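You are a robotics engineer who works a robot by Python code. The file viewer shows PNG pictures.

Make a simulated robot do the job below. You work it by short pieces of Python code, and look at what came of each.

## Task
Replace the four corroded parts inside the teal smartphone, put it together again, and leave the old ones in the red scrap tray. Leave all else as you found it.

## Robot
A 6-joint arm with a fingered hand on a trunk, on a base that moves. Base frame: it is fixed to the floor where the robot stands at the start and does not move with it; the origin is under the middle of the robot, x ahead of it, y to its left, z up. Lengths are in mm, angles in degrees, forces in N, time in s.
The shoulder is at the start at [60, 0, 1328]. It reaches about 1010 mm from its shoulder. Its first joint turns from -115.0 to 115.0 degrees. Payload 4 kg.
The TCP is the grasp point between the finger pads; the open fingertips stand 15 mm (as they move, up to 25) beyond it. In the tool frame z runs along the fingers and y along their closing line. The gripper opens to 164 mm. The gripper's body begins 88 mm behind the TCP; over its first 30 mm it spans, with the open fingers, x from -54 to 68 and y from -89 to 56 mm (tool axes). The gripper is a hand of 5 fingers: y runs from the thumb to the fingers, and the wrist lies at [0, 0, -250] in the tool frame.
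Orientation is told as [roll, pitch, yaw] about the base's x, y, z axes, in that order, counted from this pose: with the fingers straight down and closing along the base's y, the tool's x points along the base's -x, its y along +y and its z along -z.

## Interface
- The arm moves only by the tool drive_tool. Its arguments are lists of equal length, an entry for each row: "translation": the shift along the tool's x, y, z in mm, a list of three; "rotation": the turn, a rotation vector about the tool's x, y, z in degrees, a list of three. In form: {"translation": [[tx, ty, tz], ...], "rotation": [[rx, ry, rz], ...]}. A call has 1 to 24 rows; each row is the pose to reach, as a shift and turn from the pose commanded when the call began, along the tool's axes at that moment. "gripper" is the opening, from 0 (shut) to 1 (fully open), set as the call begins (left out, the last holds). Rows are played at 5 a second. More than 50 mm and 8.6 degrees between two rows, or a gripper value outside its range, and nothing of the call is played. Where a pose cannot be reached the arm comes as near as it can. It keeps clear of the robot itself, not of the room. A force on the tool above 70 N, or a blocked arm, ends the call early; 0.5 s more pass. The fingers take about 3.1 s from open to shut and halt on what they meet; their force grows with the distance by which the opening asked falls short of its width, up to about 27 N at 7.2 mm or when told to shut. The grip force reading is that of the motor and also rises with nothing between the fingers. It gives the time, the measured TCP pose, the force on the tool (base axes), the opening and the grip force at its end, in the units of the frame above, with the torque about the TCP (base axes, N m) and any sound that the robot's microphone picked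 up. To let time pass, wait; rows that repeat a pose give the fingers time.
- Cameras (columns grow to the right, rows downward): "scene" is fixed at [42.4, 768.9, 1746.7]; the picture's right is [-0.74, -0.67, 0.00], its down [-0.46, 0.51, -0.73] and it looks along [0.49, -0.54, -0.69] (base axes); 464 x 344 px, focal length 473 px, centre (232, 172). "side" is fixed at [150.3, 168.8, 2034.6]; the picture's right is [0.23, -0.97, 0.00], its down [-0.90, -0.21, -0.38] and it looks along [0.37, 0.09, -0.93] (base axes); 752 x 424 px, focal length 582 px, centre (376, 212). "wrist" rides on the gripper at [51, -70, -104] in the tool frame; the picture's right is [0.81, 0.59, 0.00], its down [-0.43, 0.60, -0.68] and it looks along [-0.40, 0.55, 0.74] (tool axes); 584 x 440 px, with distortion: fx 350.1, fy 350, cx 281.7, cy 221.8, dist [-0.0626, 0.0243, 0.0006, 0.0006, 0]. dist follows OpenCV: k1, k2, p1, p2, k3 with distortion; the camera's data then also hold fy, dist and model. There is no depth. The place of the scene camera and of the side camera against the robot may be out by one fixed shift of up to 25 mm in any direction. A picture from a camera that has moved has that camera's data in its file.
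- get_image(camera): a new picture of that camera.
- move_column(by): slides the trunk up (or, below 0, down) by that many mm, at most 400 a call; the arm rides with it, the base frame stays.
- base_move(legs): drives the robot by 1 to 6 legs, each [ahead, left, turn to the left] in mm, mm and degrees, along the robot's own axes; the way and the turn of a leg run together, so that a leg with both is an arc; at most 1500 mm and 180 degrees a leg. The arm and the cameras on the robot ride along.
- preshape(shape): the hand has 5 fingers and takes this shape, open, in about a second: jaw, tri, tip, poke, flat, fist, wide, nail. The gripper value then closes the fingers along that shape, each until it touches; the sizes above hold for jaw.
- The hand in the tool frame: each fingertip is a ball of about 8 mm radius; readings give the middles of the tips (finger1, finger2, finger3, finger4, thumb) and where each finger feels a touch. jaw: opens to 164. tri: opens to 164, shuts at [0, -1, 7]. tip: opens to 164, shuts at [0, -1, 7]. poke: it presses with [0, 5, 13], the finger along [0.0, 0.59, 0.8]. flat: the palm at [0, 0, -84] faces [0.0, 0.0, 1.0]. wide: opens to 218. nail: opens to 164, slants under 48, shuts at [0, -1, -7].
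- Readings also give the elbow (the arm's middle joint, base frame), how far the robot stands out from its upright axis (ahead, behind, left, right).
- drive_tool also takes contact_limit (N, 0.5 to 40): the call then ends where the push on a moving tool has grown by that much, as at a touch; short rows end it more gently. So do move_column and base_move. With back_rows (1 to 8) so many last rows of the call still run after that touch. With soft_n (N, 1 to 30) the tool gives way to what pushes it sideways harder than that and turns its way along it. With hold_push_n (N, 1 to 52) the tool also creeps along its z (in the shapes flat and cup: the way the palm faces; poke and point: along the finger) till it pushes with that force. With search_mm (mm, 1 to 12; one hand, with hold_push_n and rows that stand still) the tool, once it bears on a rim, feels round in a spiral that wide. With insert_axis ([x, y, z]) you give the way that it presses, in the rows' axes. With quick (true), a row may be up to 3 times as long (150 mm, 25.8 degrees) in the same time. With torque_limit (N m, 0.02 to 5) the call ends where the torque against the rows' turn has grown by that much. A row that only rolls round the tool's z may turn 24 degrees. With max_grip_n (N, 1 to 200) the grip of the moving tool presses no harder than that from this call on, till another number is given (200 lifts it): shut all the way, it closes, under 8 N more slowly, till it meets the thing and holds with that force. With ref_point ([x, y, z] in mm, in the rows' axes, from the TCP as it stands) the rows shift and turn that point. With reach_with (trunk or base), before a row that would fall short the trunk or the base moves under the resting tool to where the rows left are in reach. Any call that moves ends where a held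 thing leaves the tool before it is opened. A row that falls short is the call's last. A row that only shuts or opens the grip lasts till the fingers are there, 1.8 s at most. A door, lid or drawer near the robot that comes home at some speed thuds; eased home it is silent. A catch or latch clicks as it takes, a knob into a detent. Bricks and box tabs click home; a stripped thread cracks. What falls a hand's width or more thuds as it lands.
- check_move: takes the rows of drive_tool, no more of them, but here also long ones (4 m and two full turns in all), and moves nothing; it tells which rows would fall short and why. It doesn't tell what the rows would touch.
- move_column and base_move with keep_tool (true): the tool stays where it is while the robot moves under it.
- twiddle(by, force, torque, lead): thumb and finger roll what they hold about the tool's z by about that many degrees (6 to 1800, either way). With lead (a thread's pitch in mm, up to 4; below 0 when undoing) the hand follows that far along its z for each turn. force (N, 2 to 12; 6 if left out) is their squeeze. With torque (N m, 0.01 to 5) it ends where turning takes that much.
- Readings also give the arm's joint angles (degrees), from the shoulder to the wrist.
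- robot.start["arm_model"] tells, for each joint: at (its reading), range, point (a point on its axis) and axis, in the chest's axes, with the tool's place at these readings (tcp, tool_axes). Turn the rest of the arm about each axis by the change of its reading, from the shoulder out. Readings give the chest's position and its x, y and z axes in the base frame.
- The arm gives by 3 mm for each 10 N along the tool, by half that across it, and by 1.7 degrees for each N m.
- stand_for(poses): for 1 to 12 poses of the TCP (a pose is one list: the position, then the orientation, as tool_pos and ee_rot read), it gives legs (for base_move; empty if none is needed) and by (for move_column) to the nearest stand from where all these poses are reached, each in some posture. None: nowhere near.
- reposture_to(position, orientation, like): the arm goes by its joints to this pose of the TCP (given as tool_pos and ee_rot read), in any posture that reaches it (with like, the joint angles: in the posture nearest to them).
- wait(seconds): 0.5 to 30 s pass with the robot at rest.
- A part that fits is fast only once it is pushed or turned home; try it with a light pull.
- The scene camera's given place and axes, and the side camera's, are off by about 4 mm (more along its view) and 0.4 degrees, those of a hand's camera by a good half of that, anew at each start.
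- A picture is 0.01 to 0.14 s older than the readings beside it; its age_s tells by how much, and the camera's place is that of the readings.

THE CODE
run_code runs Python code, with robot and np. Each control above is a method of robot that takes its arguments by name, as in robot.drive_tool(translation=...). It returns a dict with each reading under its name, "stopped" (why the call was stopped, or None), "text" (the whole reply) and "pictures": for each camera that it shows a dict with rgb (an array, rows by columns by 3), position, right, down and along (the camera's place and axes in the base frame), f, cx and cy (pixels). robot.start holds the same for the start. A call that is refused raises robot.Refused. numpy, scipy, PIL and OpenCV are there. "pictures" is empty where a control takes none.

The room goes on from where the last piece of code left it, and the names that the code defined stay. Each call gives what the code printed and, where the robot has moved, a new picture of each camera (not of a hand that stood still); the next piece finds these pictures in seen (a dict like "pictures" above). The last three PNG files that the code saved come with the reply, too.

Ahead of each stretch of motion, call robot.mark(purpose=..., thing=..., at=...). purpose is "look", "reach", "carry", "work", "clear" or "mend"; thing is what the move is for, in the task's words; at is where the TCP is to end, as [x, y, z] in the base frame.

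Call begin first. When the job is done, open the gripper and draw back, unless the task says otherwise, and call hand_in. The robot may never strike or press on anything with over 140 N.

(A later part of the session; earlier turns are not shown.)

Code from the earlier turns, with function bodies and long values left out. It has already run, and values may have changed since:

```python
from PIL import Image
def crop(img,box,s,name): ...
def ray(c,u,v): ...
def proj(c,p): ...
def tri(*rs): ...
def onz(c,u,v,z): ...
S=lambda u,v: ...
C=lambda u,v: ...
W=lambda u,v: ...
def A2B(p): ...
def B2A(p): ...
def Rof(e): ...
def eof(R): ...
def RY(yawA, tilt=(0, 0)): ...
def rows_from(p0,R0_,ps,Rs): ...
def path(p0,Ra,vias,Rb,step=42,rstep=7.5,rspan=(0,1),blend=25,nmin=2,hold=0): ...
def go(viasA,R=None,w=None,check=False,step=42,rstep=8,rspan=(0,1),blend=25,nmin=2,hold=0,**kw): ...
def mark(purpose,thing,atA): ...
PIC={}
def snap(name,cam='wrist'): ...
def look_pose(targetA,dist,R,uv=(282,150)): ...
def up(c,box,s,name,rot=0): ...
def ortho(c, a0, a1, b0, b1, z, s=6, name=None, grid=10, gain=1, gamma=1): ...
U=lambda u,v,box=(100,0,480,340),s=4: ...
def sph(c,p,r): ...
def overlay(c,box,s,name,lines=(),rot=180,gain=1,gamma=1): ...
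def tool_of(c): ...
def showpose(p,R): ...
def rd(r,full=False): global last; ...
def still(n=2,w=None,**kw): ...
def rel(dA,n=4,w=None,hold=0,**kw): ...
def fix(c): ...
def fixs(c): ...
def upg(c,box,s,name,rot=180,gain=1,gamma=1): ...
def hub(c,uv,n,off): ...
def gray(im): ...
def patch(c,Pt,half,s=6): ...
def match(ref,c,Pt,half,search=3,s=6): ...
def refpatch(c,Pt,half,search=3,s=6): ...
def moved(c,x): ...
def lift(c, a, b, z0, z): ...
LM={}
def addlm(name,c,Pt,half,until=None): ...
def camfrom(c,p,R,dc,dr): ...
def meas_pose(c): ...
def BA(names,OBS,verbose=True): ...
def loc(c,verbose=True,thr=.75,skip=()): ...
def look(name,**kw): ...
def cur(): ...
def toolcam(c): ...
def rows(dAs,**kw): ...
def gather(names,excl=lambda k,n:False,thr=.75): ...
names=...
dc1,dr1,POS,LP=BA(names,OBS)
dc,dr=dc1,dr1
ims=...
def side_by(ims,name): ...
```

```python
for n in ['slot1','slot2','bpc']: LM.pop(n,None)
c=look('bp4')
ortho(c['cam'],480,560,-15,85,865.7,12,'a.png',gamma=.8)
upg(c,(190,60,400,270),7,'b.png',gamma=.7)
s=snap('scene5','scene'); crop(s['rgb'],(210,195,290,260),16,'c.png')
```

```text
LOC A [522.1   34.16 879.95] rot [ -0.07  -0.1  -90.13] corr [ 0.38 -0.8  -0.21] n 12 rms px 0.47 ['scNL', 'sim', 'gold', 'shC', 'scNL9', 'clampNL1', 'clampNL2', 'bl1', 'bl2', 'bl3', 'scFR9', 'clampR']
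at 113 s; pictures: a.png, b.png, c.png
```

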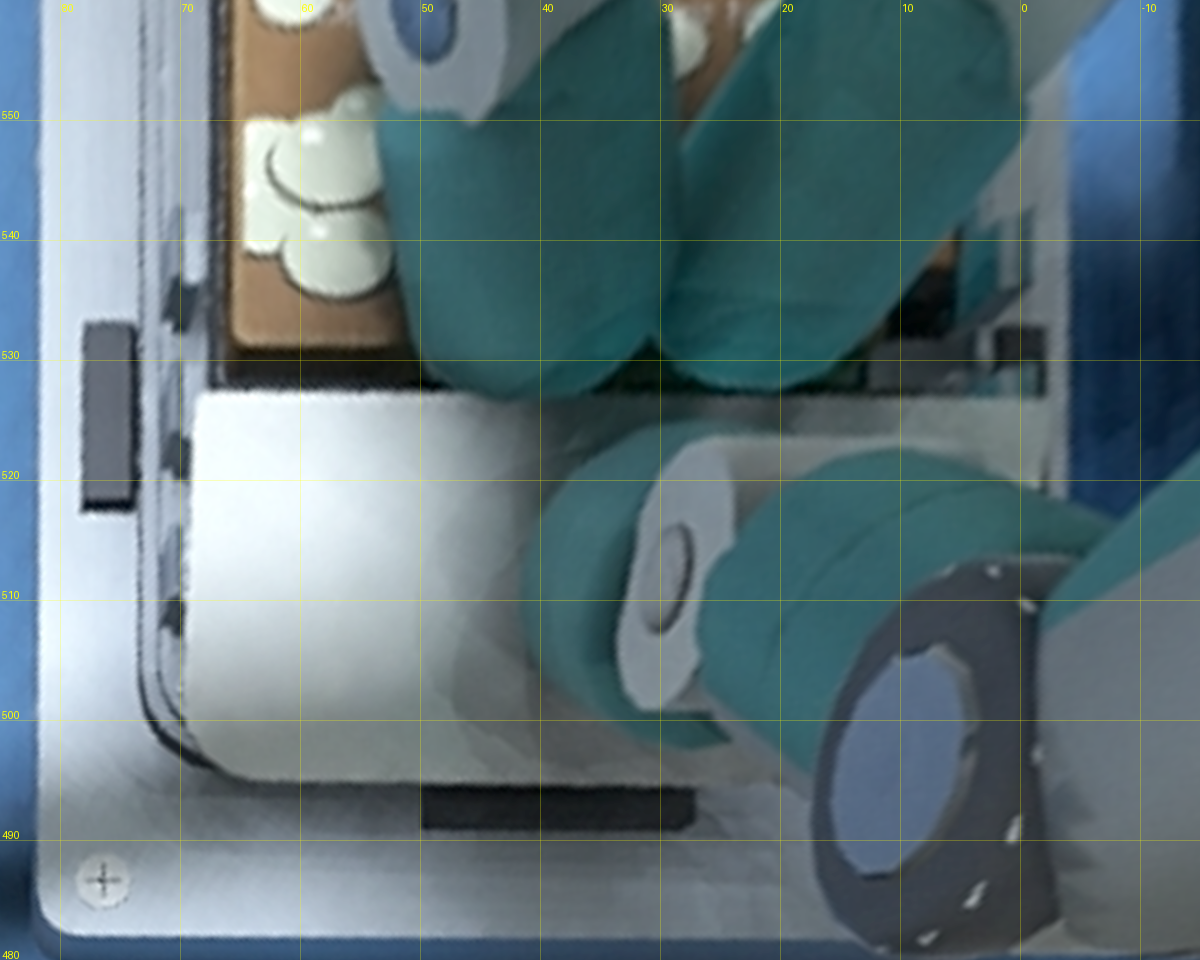

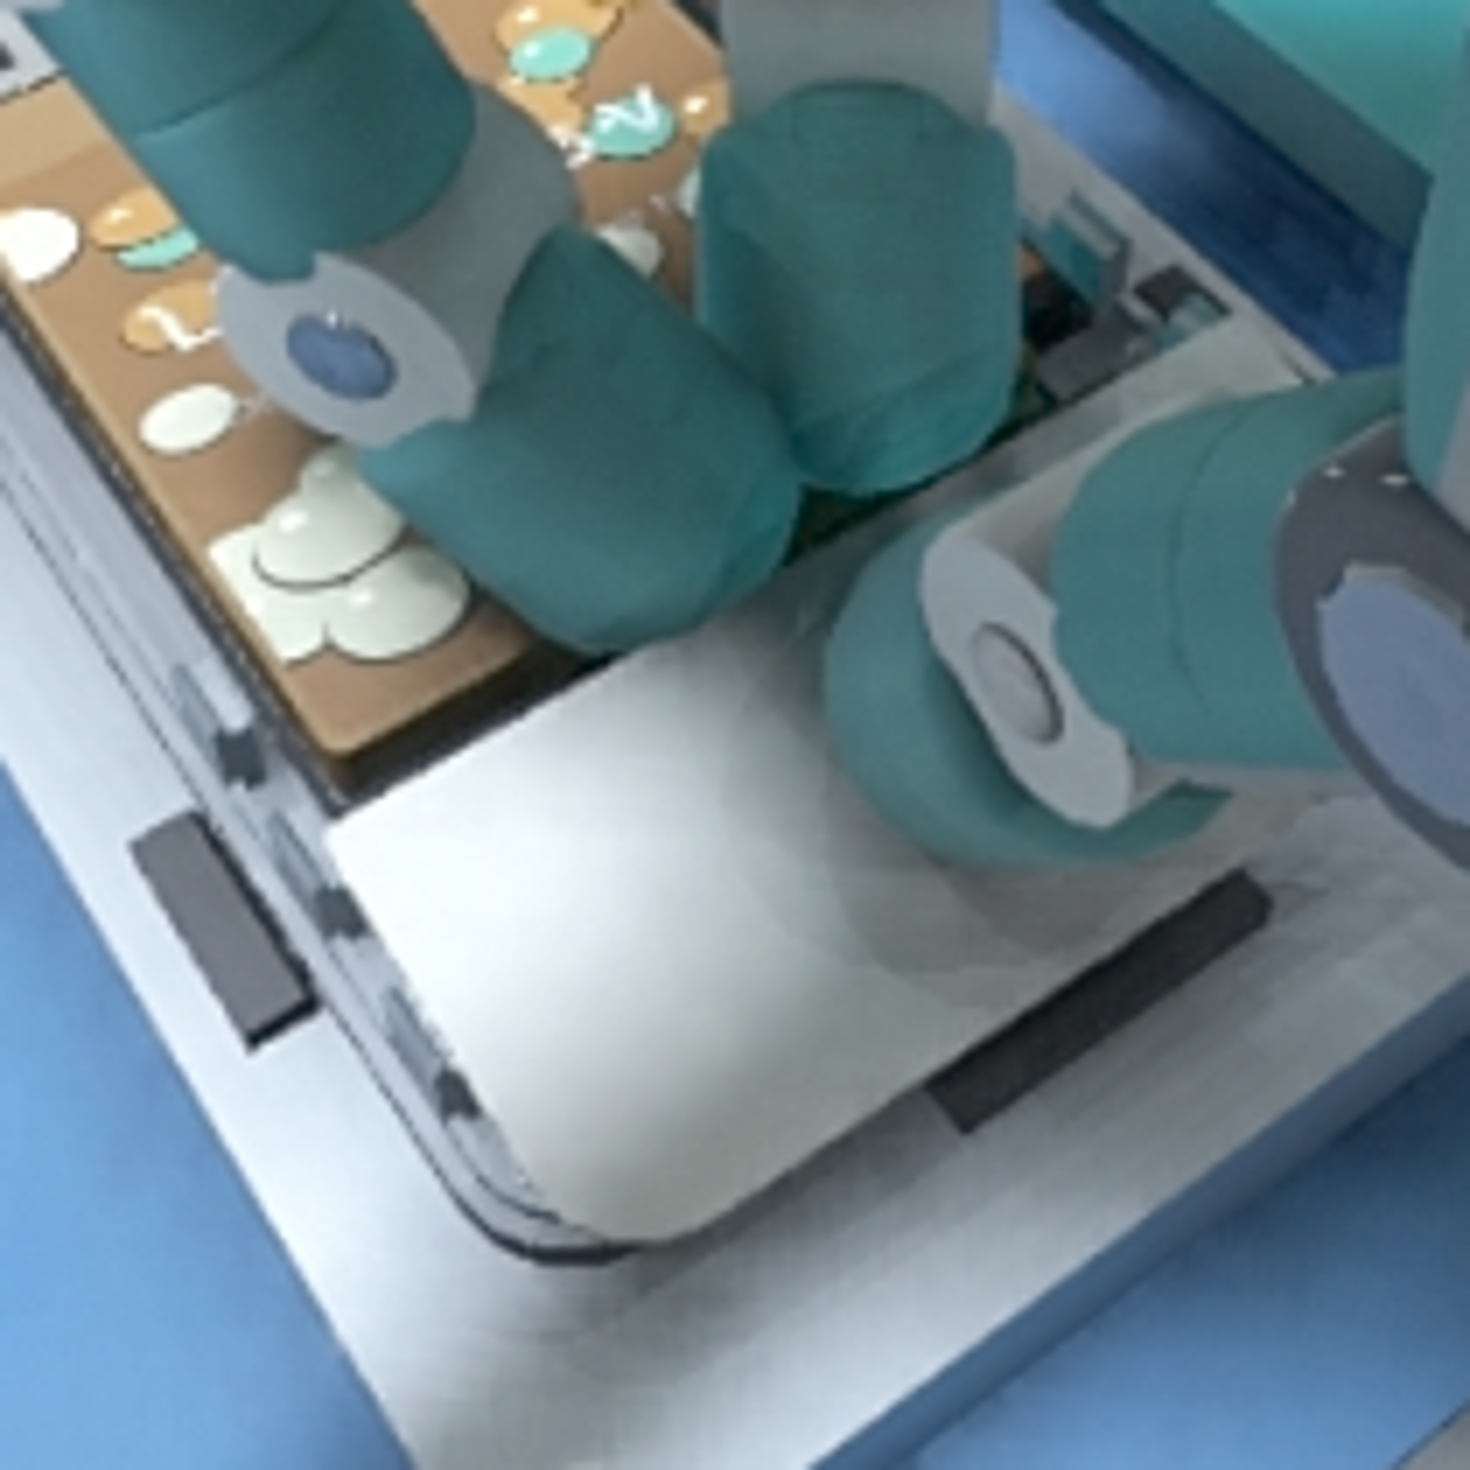

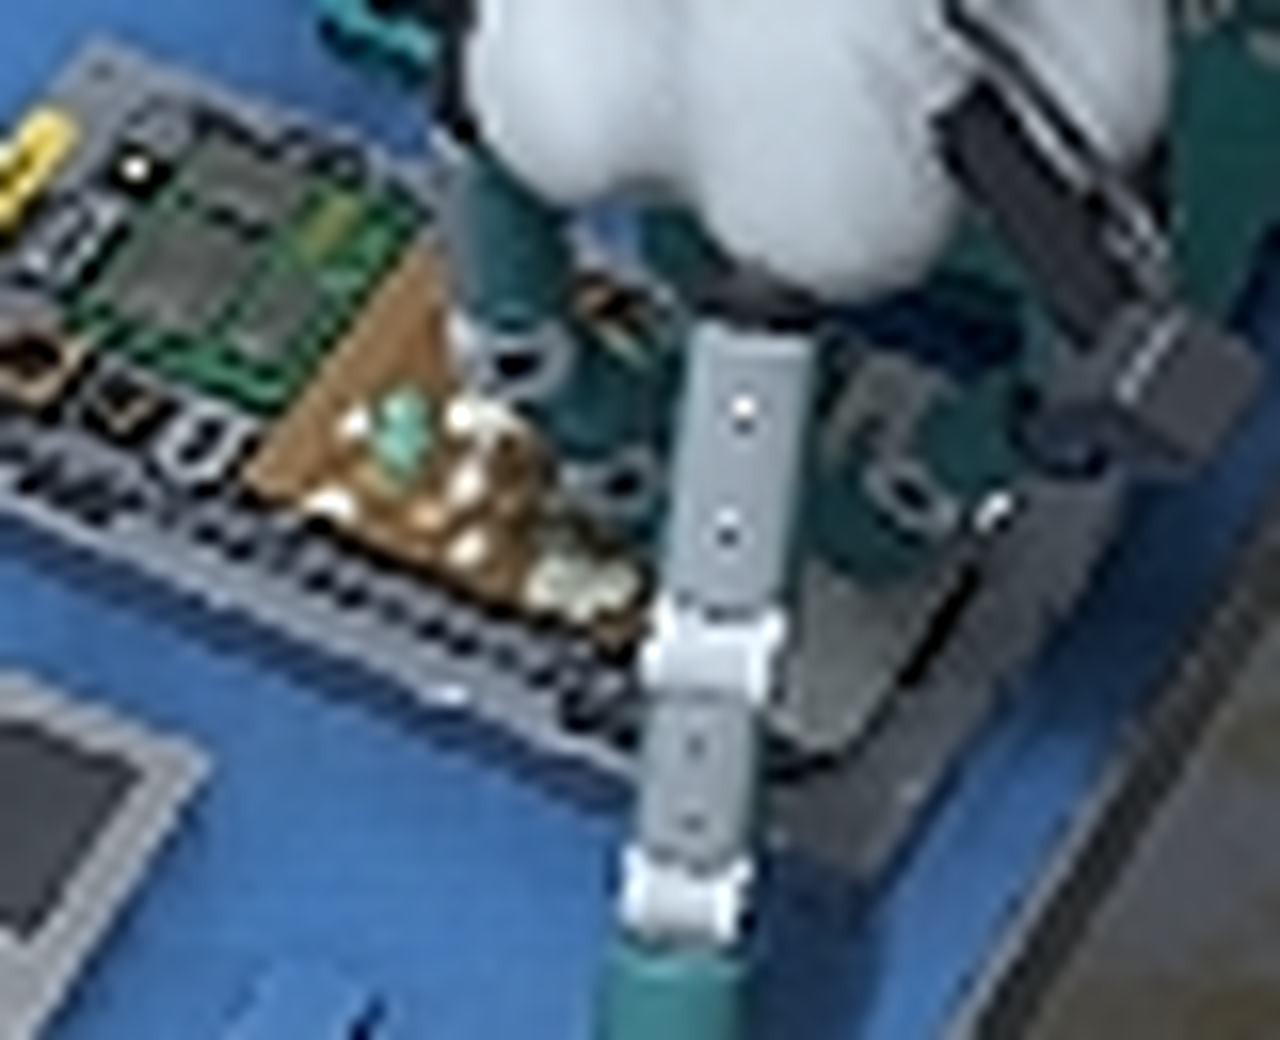

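```python
mark('mend','bottom plate inside the teal smartphone',(514,34,885))
rel((0.7,0,9),3,w=8)
rd(robot.preshape(shape='nail'))
c=look('bp5')
ortho(c['cam'],480,560,-15,85,865.7,12,'a.png',gamma=.8)
upg(c,(170,30,400,260),6,'b.png',gamma=.7)
s=snap('scene6','scene'); crop(s['rgb'],(210,195,290,260),16,'c.png')
```

```text
t 114.3 A [522.55  34.71 887.94] rot [ -0.09  -0.13 -90.1 ] read [522.06  35.04 888.7 ] F [-0.13  0.75  0.4 ] M [-0.04 -0.    0.  ] w 8.3 g 0.0 []
t 115.2 A [522.57  34.72 887.86] rot [ -0.1   -0.12 -90.11] read [522.06  35.04 888.6 ] F [-0.16 -0.68 -0.6 ] M [-0.02  0.    0.  ] w 156.4 g 0.0 []
LOC A [522.49  34.73 887.92] rot [ -0.1   -0.11 -90.11] corr [ 0.38  0.16 -0.52] n 12 rms px 0.55 ['scNL', 'sim', 'shA', 'gold', 'scNL9', 'clampNL1', 'clampNL2', 'bl1', 'bl2', 'bl3', 'scFR9', 'clampR']
at 115 s; pictures: scene, wrist, side, a.png, b.png, c.png
```

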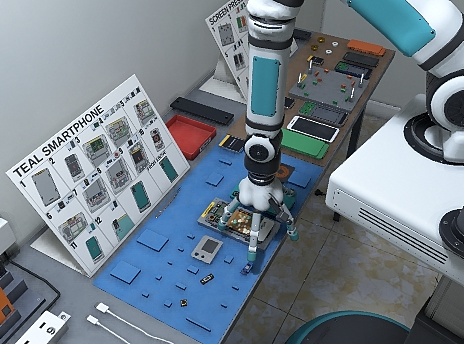

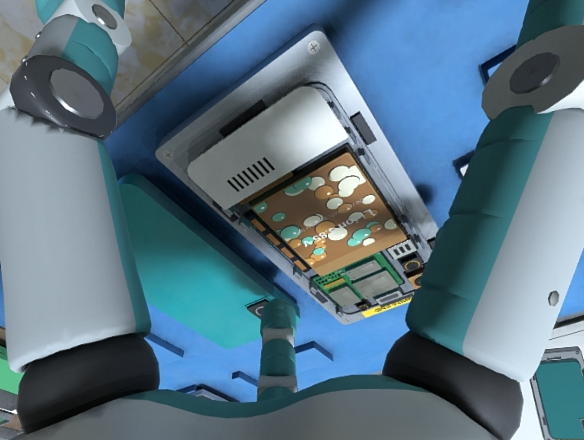

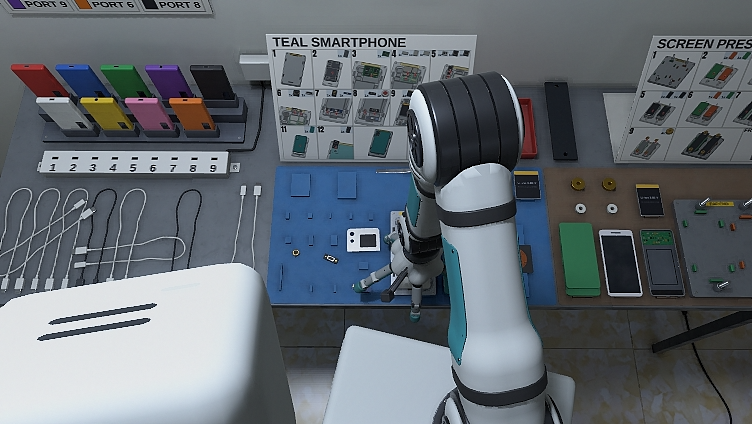

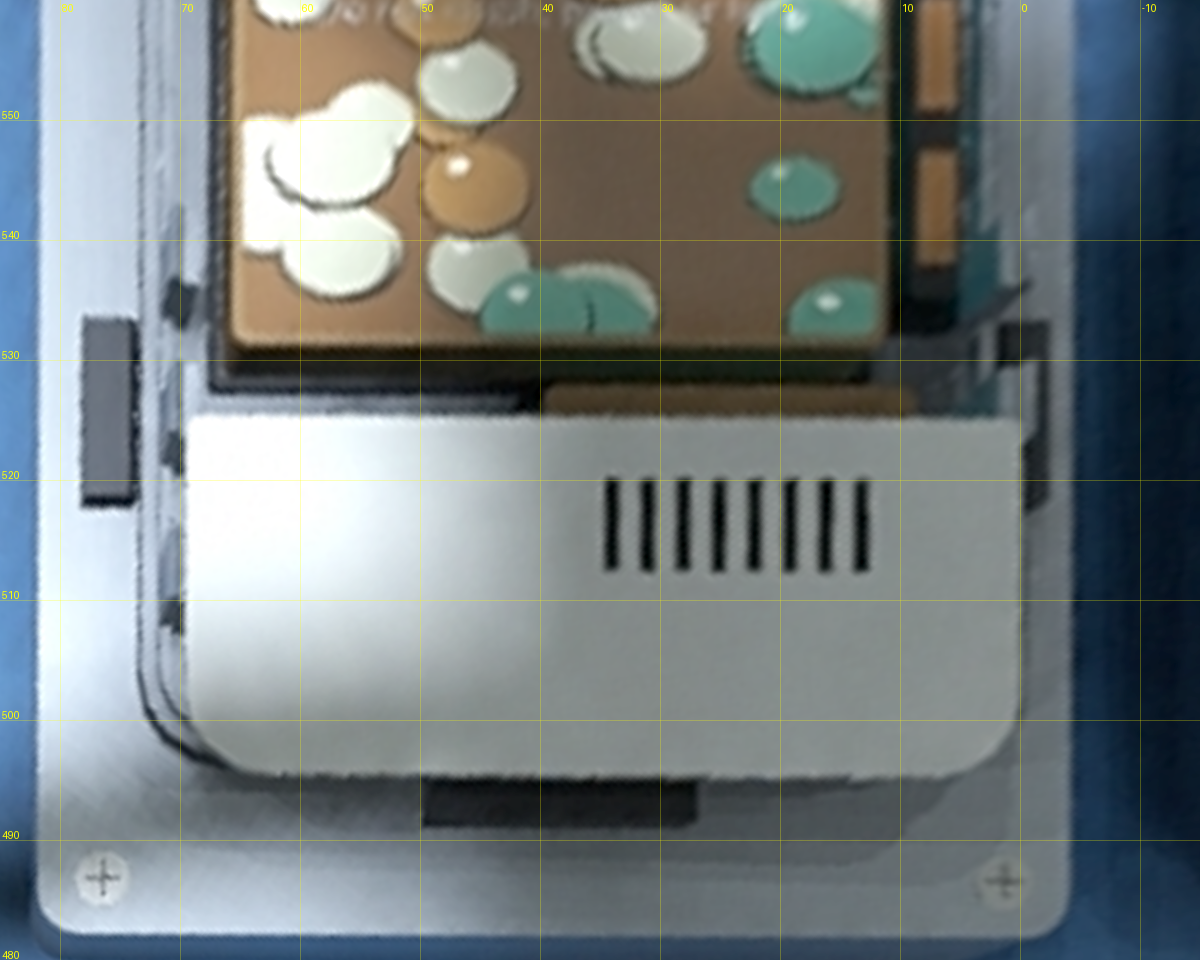

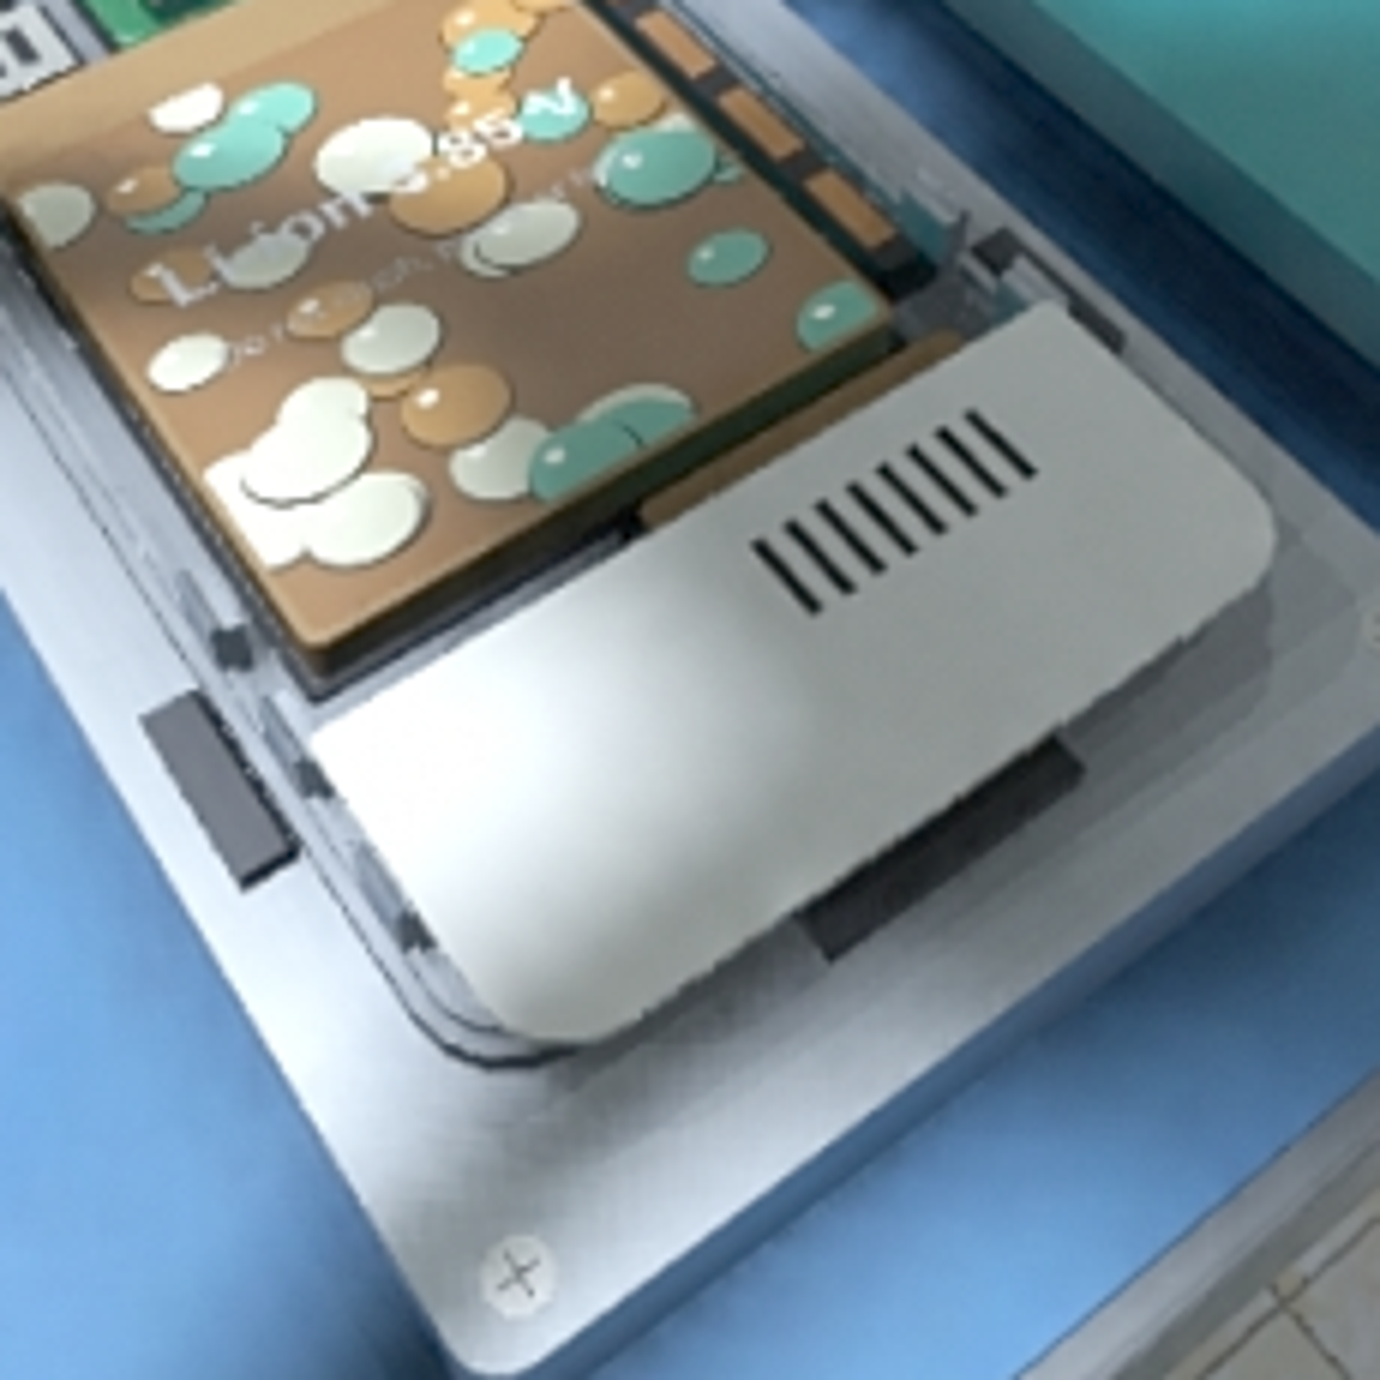

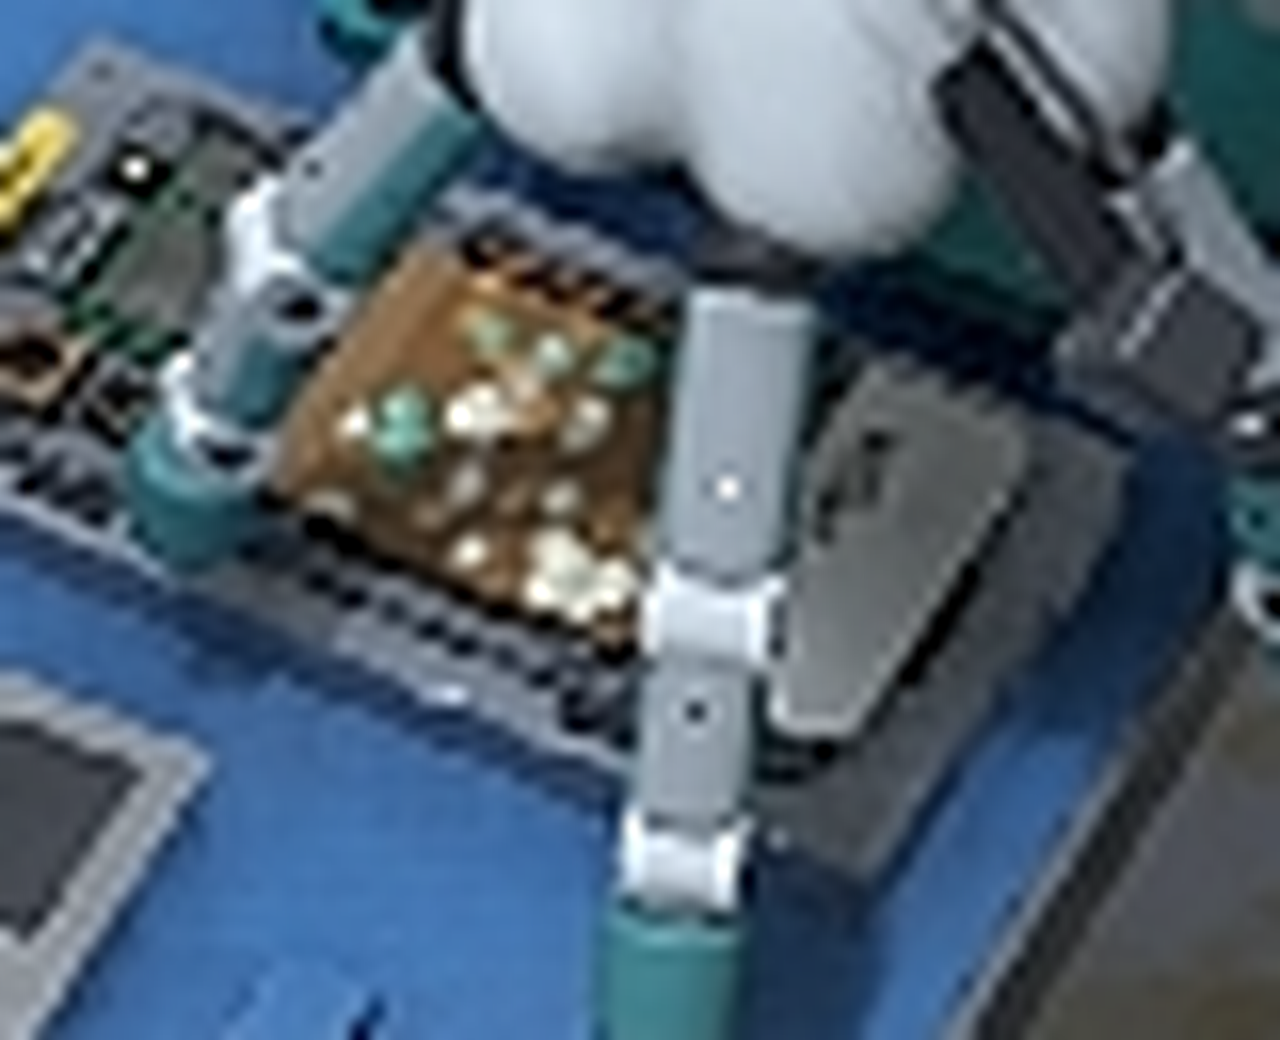

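```python
go([(516,34.7,874)],RY(-90),w=42,nmin=12)
print(last['fingertips'])
go([(516,34.7,863)],RY(-90),nmin=8,contact_limit=1.5)
print(last['fingertips'])
c=look('bp6')
upg(c,(170,60,400,290),6,'b.png',gamma=.7)
```

```text
t 120.2 A [516.44  33.63 874.8 ] rot [ -0.19  -0.11 -90.08] read [515.67  34.08 875.2 ] F [ 0.14  0.17 -0.4 ] M [ 0.    0.01 -0.02] w 41.2 g 0.1 []
[[113.4, -36.5, -10.7], [16.5, 22.9, -8.2], [-16.9, 23.8, -7.0], [-112.3, -36.2, -10.1], [0.7, -29.1, -6.8]]
t 122.2 A [516.21  34.95 863.34] rot [  0.31   0.11 -90.16] read [513.9   36.15 862.5 ] F [ 0.46 -0.21  0.6 ] M [ 0.   -0.03  0.03] w 41.2 g 0.1 ['touch: [-, -, [-16.8, 18.6, 0.9], -, -]']
[[113.4, -36.5, -10.7], [16.5, 22.9, -8.2], [-17.1, 23.6, -7.2], [-112.3, -36.2, -10.1], [0.7, -29.1, -6.8]]
LOC A [516.21  34.95 863.33] rot [  0.31   0.11 -90.16] corr [ 2.03 -0.92  0.05] n 7 rms px 0.23 ['scNL', 'gold', 'scNL9', 'clampNL1', 'clampNL2', 'bl3', 'clampR']
at 122 s; pictures: scene, wrist, side, b.png
```

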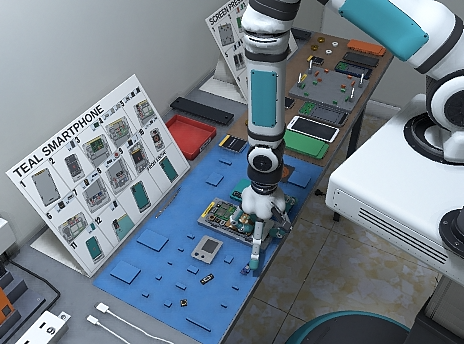

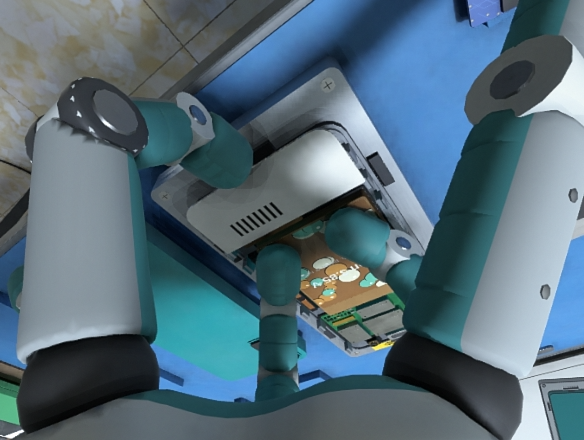

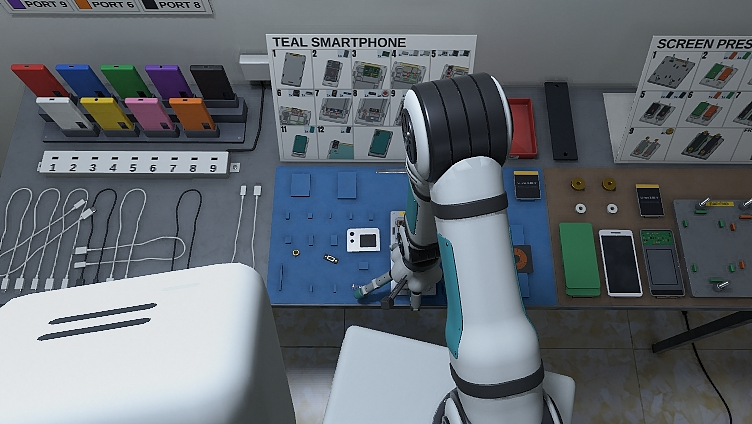

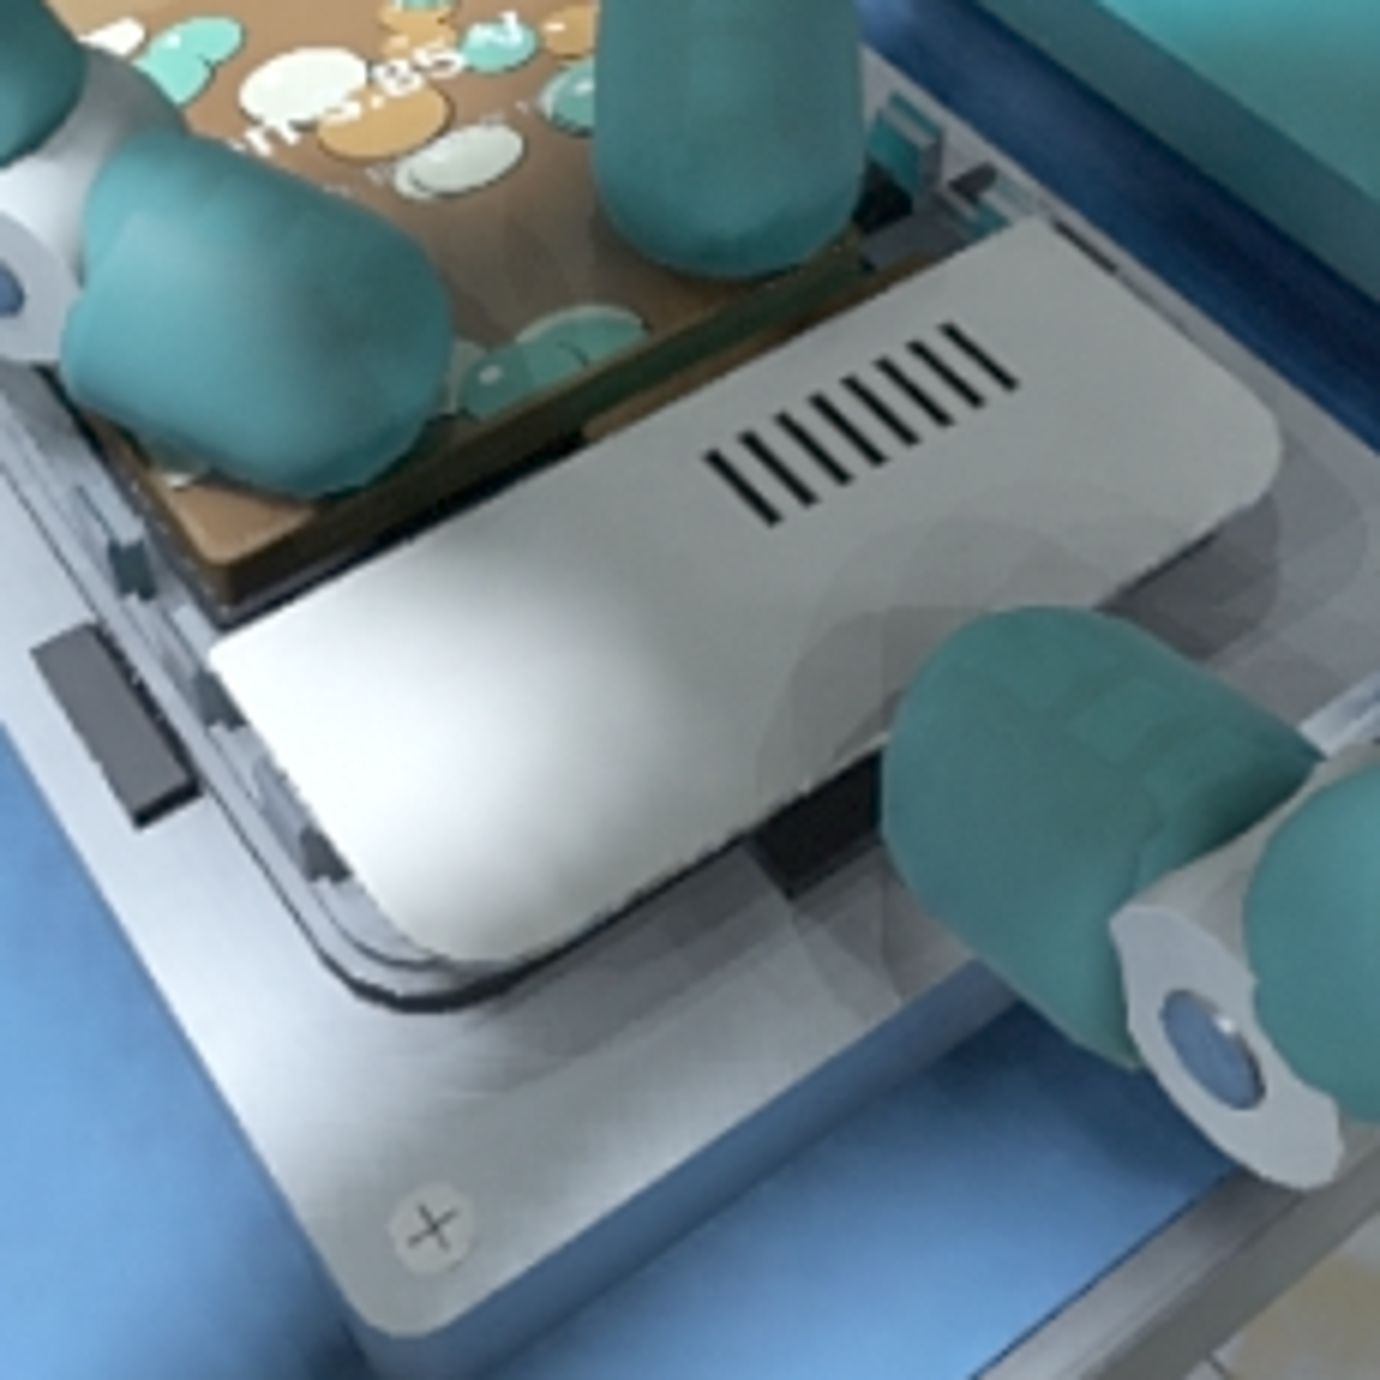

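```python
rel((0,0,1.5),2)
c=look('bp7')
```

```text
t 122.7 A [516.39  35.18 864.76] rot [  0.29   0.14 -90.11] read [515.85  35.69 864.3 ] F [ 0.59 -0.96  0.3 ] M [-0.02  0.   -0.03] w 41.2 g 0.2 []
LOC A [516.39  35.18 864.76] rot [  0.29   0.14 -90.11] corr [ 0.83 -0.46  0.09] n 9 rms px 0.32 ['scNL', 'shA', 'gold', 'shC', 'scNL9', 'clampNL1', 'clampNL2', 'bl3', 'clampR']
at 123 s; pictures: scene, wrist, side
```

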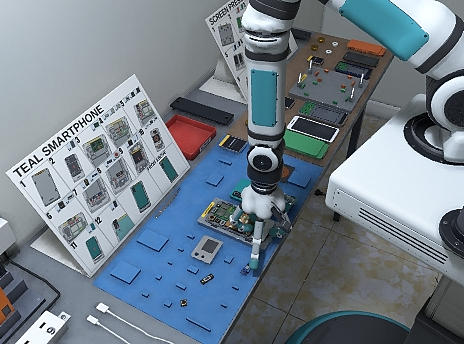

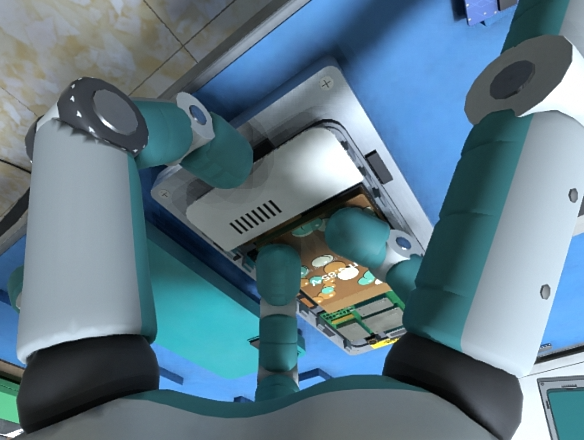

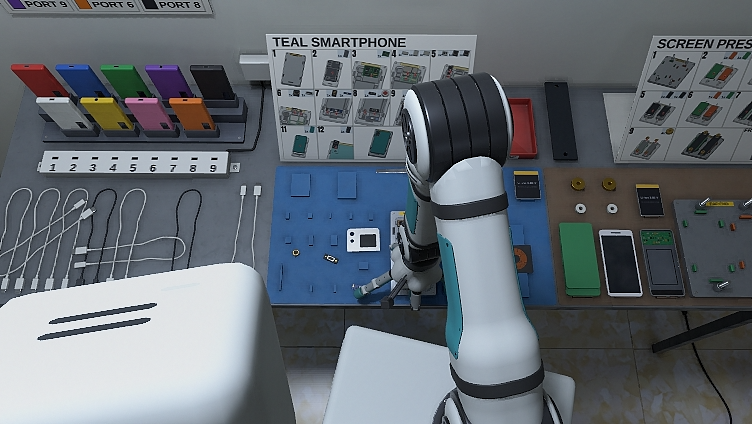

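```python
still(8,w=20,max_grip_n=2)
print(last['fingertips'])
c=look('bp8')
upg(c,(170,60,400,290),6,'b.png',gamma=.7)
```

```text
t 124.9 A [516.35  35.14 864.72] rot [  0.28   0.15 -90.13] read [515.85  35.69 864.3 ] F [0.12 0.07 0.2 ] M [-0.01 -0.02  0.01] w 28.9 g 2.2 ['mean force: [0.0, -0.07, -0.07]', 'touch: [-, [14.4, 11.5, -0.2], [-13.6, 12.6, 0.8], -, [-0.2, -17.8, 0.4]]']
[[104.8, -33.9, -4.3], [12.4, 17.7, -6.8], [-12.3, 18.1, -7.5], [-109.5, -34.9, -8.0], [-0.5, -22.4, -6.7]]
LOC A [516.35  35.14 864.72] rot [  0.28   0.15 -90.12] corr [ 0.81 -0.48  0.05] n 9 rms px 0.31 ['scNL', 'shA', 'gold', 'shC', 'scNL9', 'clampNL1', 'clampNL2', 'bl3', 'clampR']
at 125 s; pictures: scene, wrist, side, b.png
```

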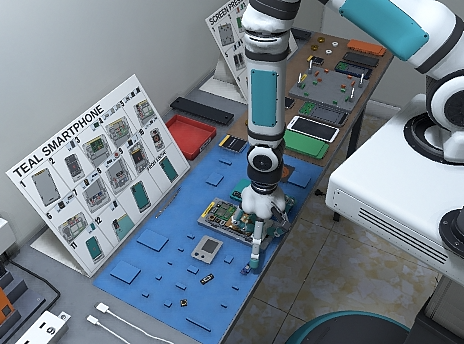

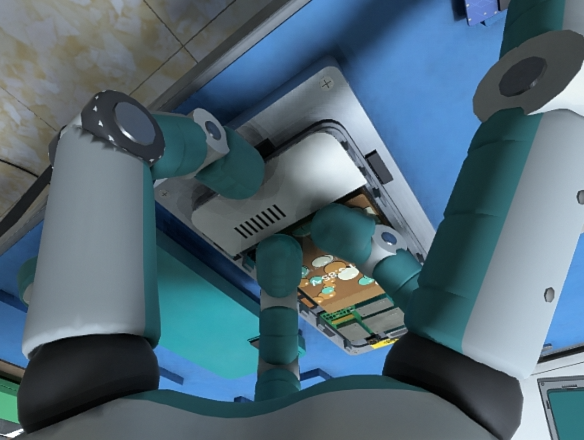

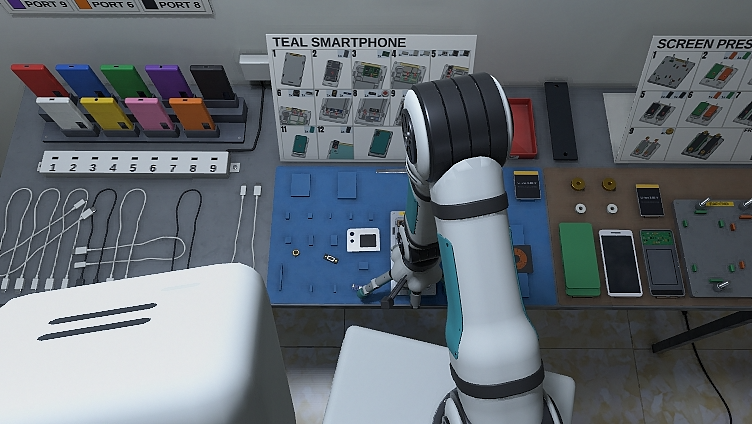

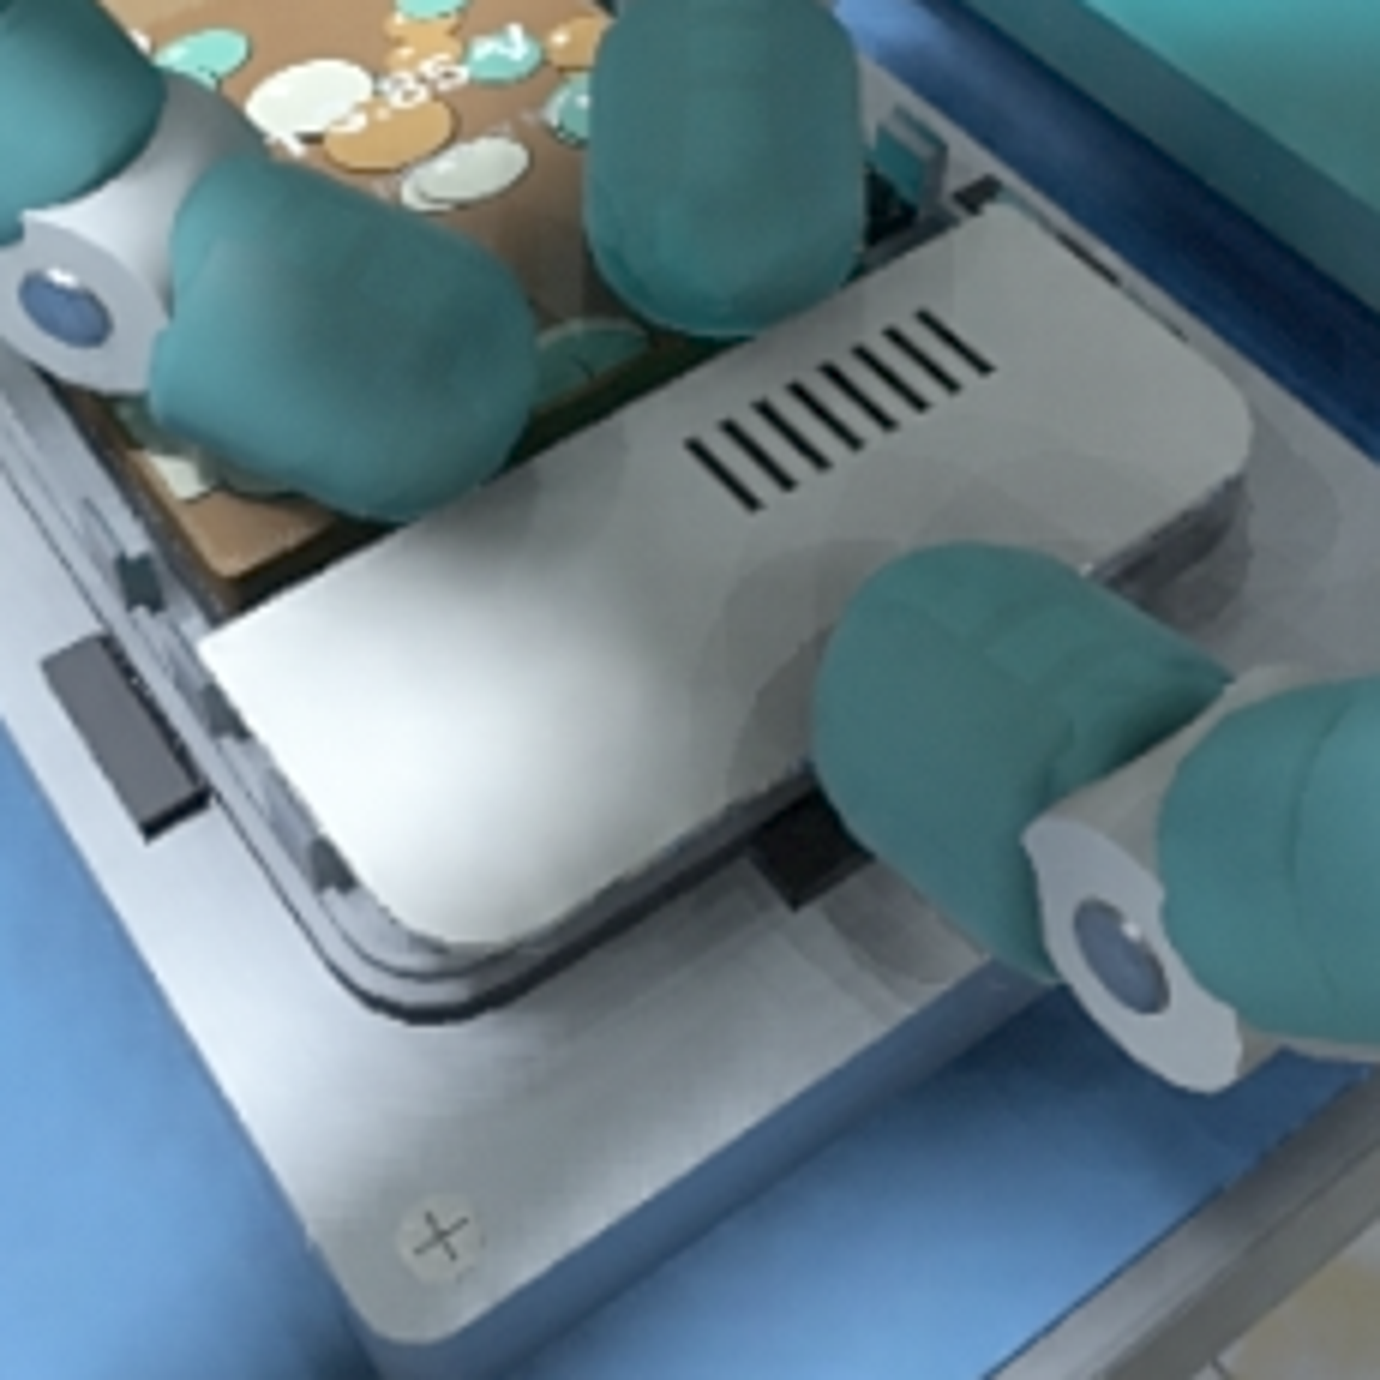

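```python
mark('carry','bottom plate inside the teal smartphone',(669,285.5,850))
rel((0,0,12),6)
print(last['fingertips'])
c=look('bp9')
upg(c,(170,30,400,260),6,'b.png',gamma=.7)
ortho(PIC['pl1']['cam'],540,790,90,340,849,5,'a.png')
```

```text
t 126.4 A [515.66  35.25 876.31] rot [  0.3    0.16 -90.18] read [515.39  35.07 877.  ] F [ 0.25 -0.68 -0.3 ] M [0.   0.01 0.  ] w 28.5 g 1.9 ['touch: [-, [13.9, 11.9, -0.1], [-14.0, 10.6, -0.1], -, [-0.2, -18.1, 0.5]]']
[[104.8, -33.9, -4.3], [12.4, 17.7, -6.8], [-12.9, 18.4, -6.9], [-109.5, -34.9, -8.0], [-0.5, -22.4, -6.7]]
LOC A [515.66  35.25 876.31] rot [  0.3    0.16 -90.18] corr [ 0.46 -0.22 -0.68] n 8 rms px 0.12 ['scNL', 'gold', 'scNL9', 'clampNL1', 'clampNL2', 'bl3', 'scFR9', 'clampR']
at 126 s; pictures: scene, wrist, side, b.png, a.png
```

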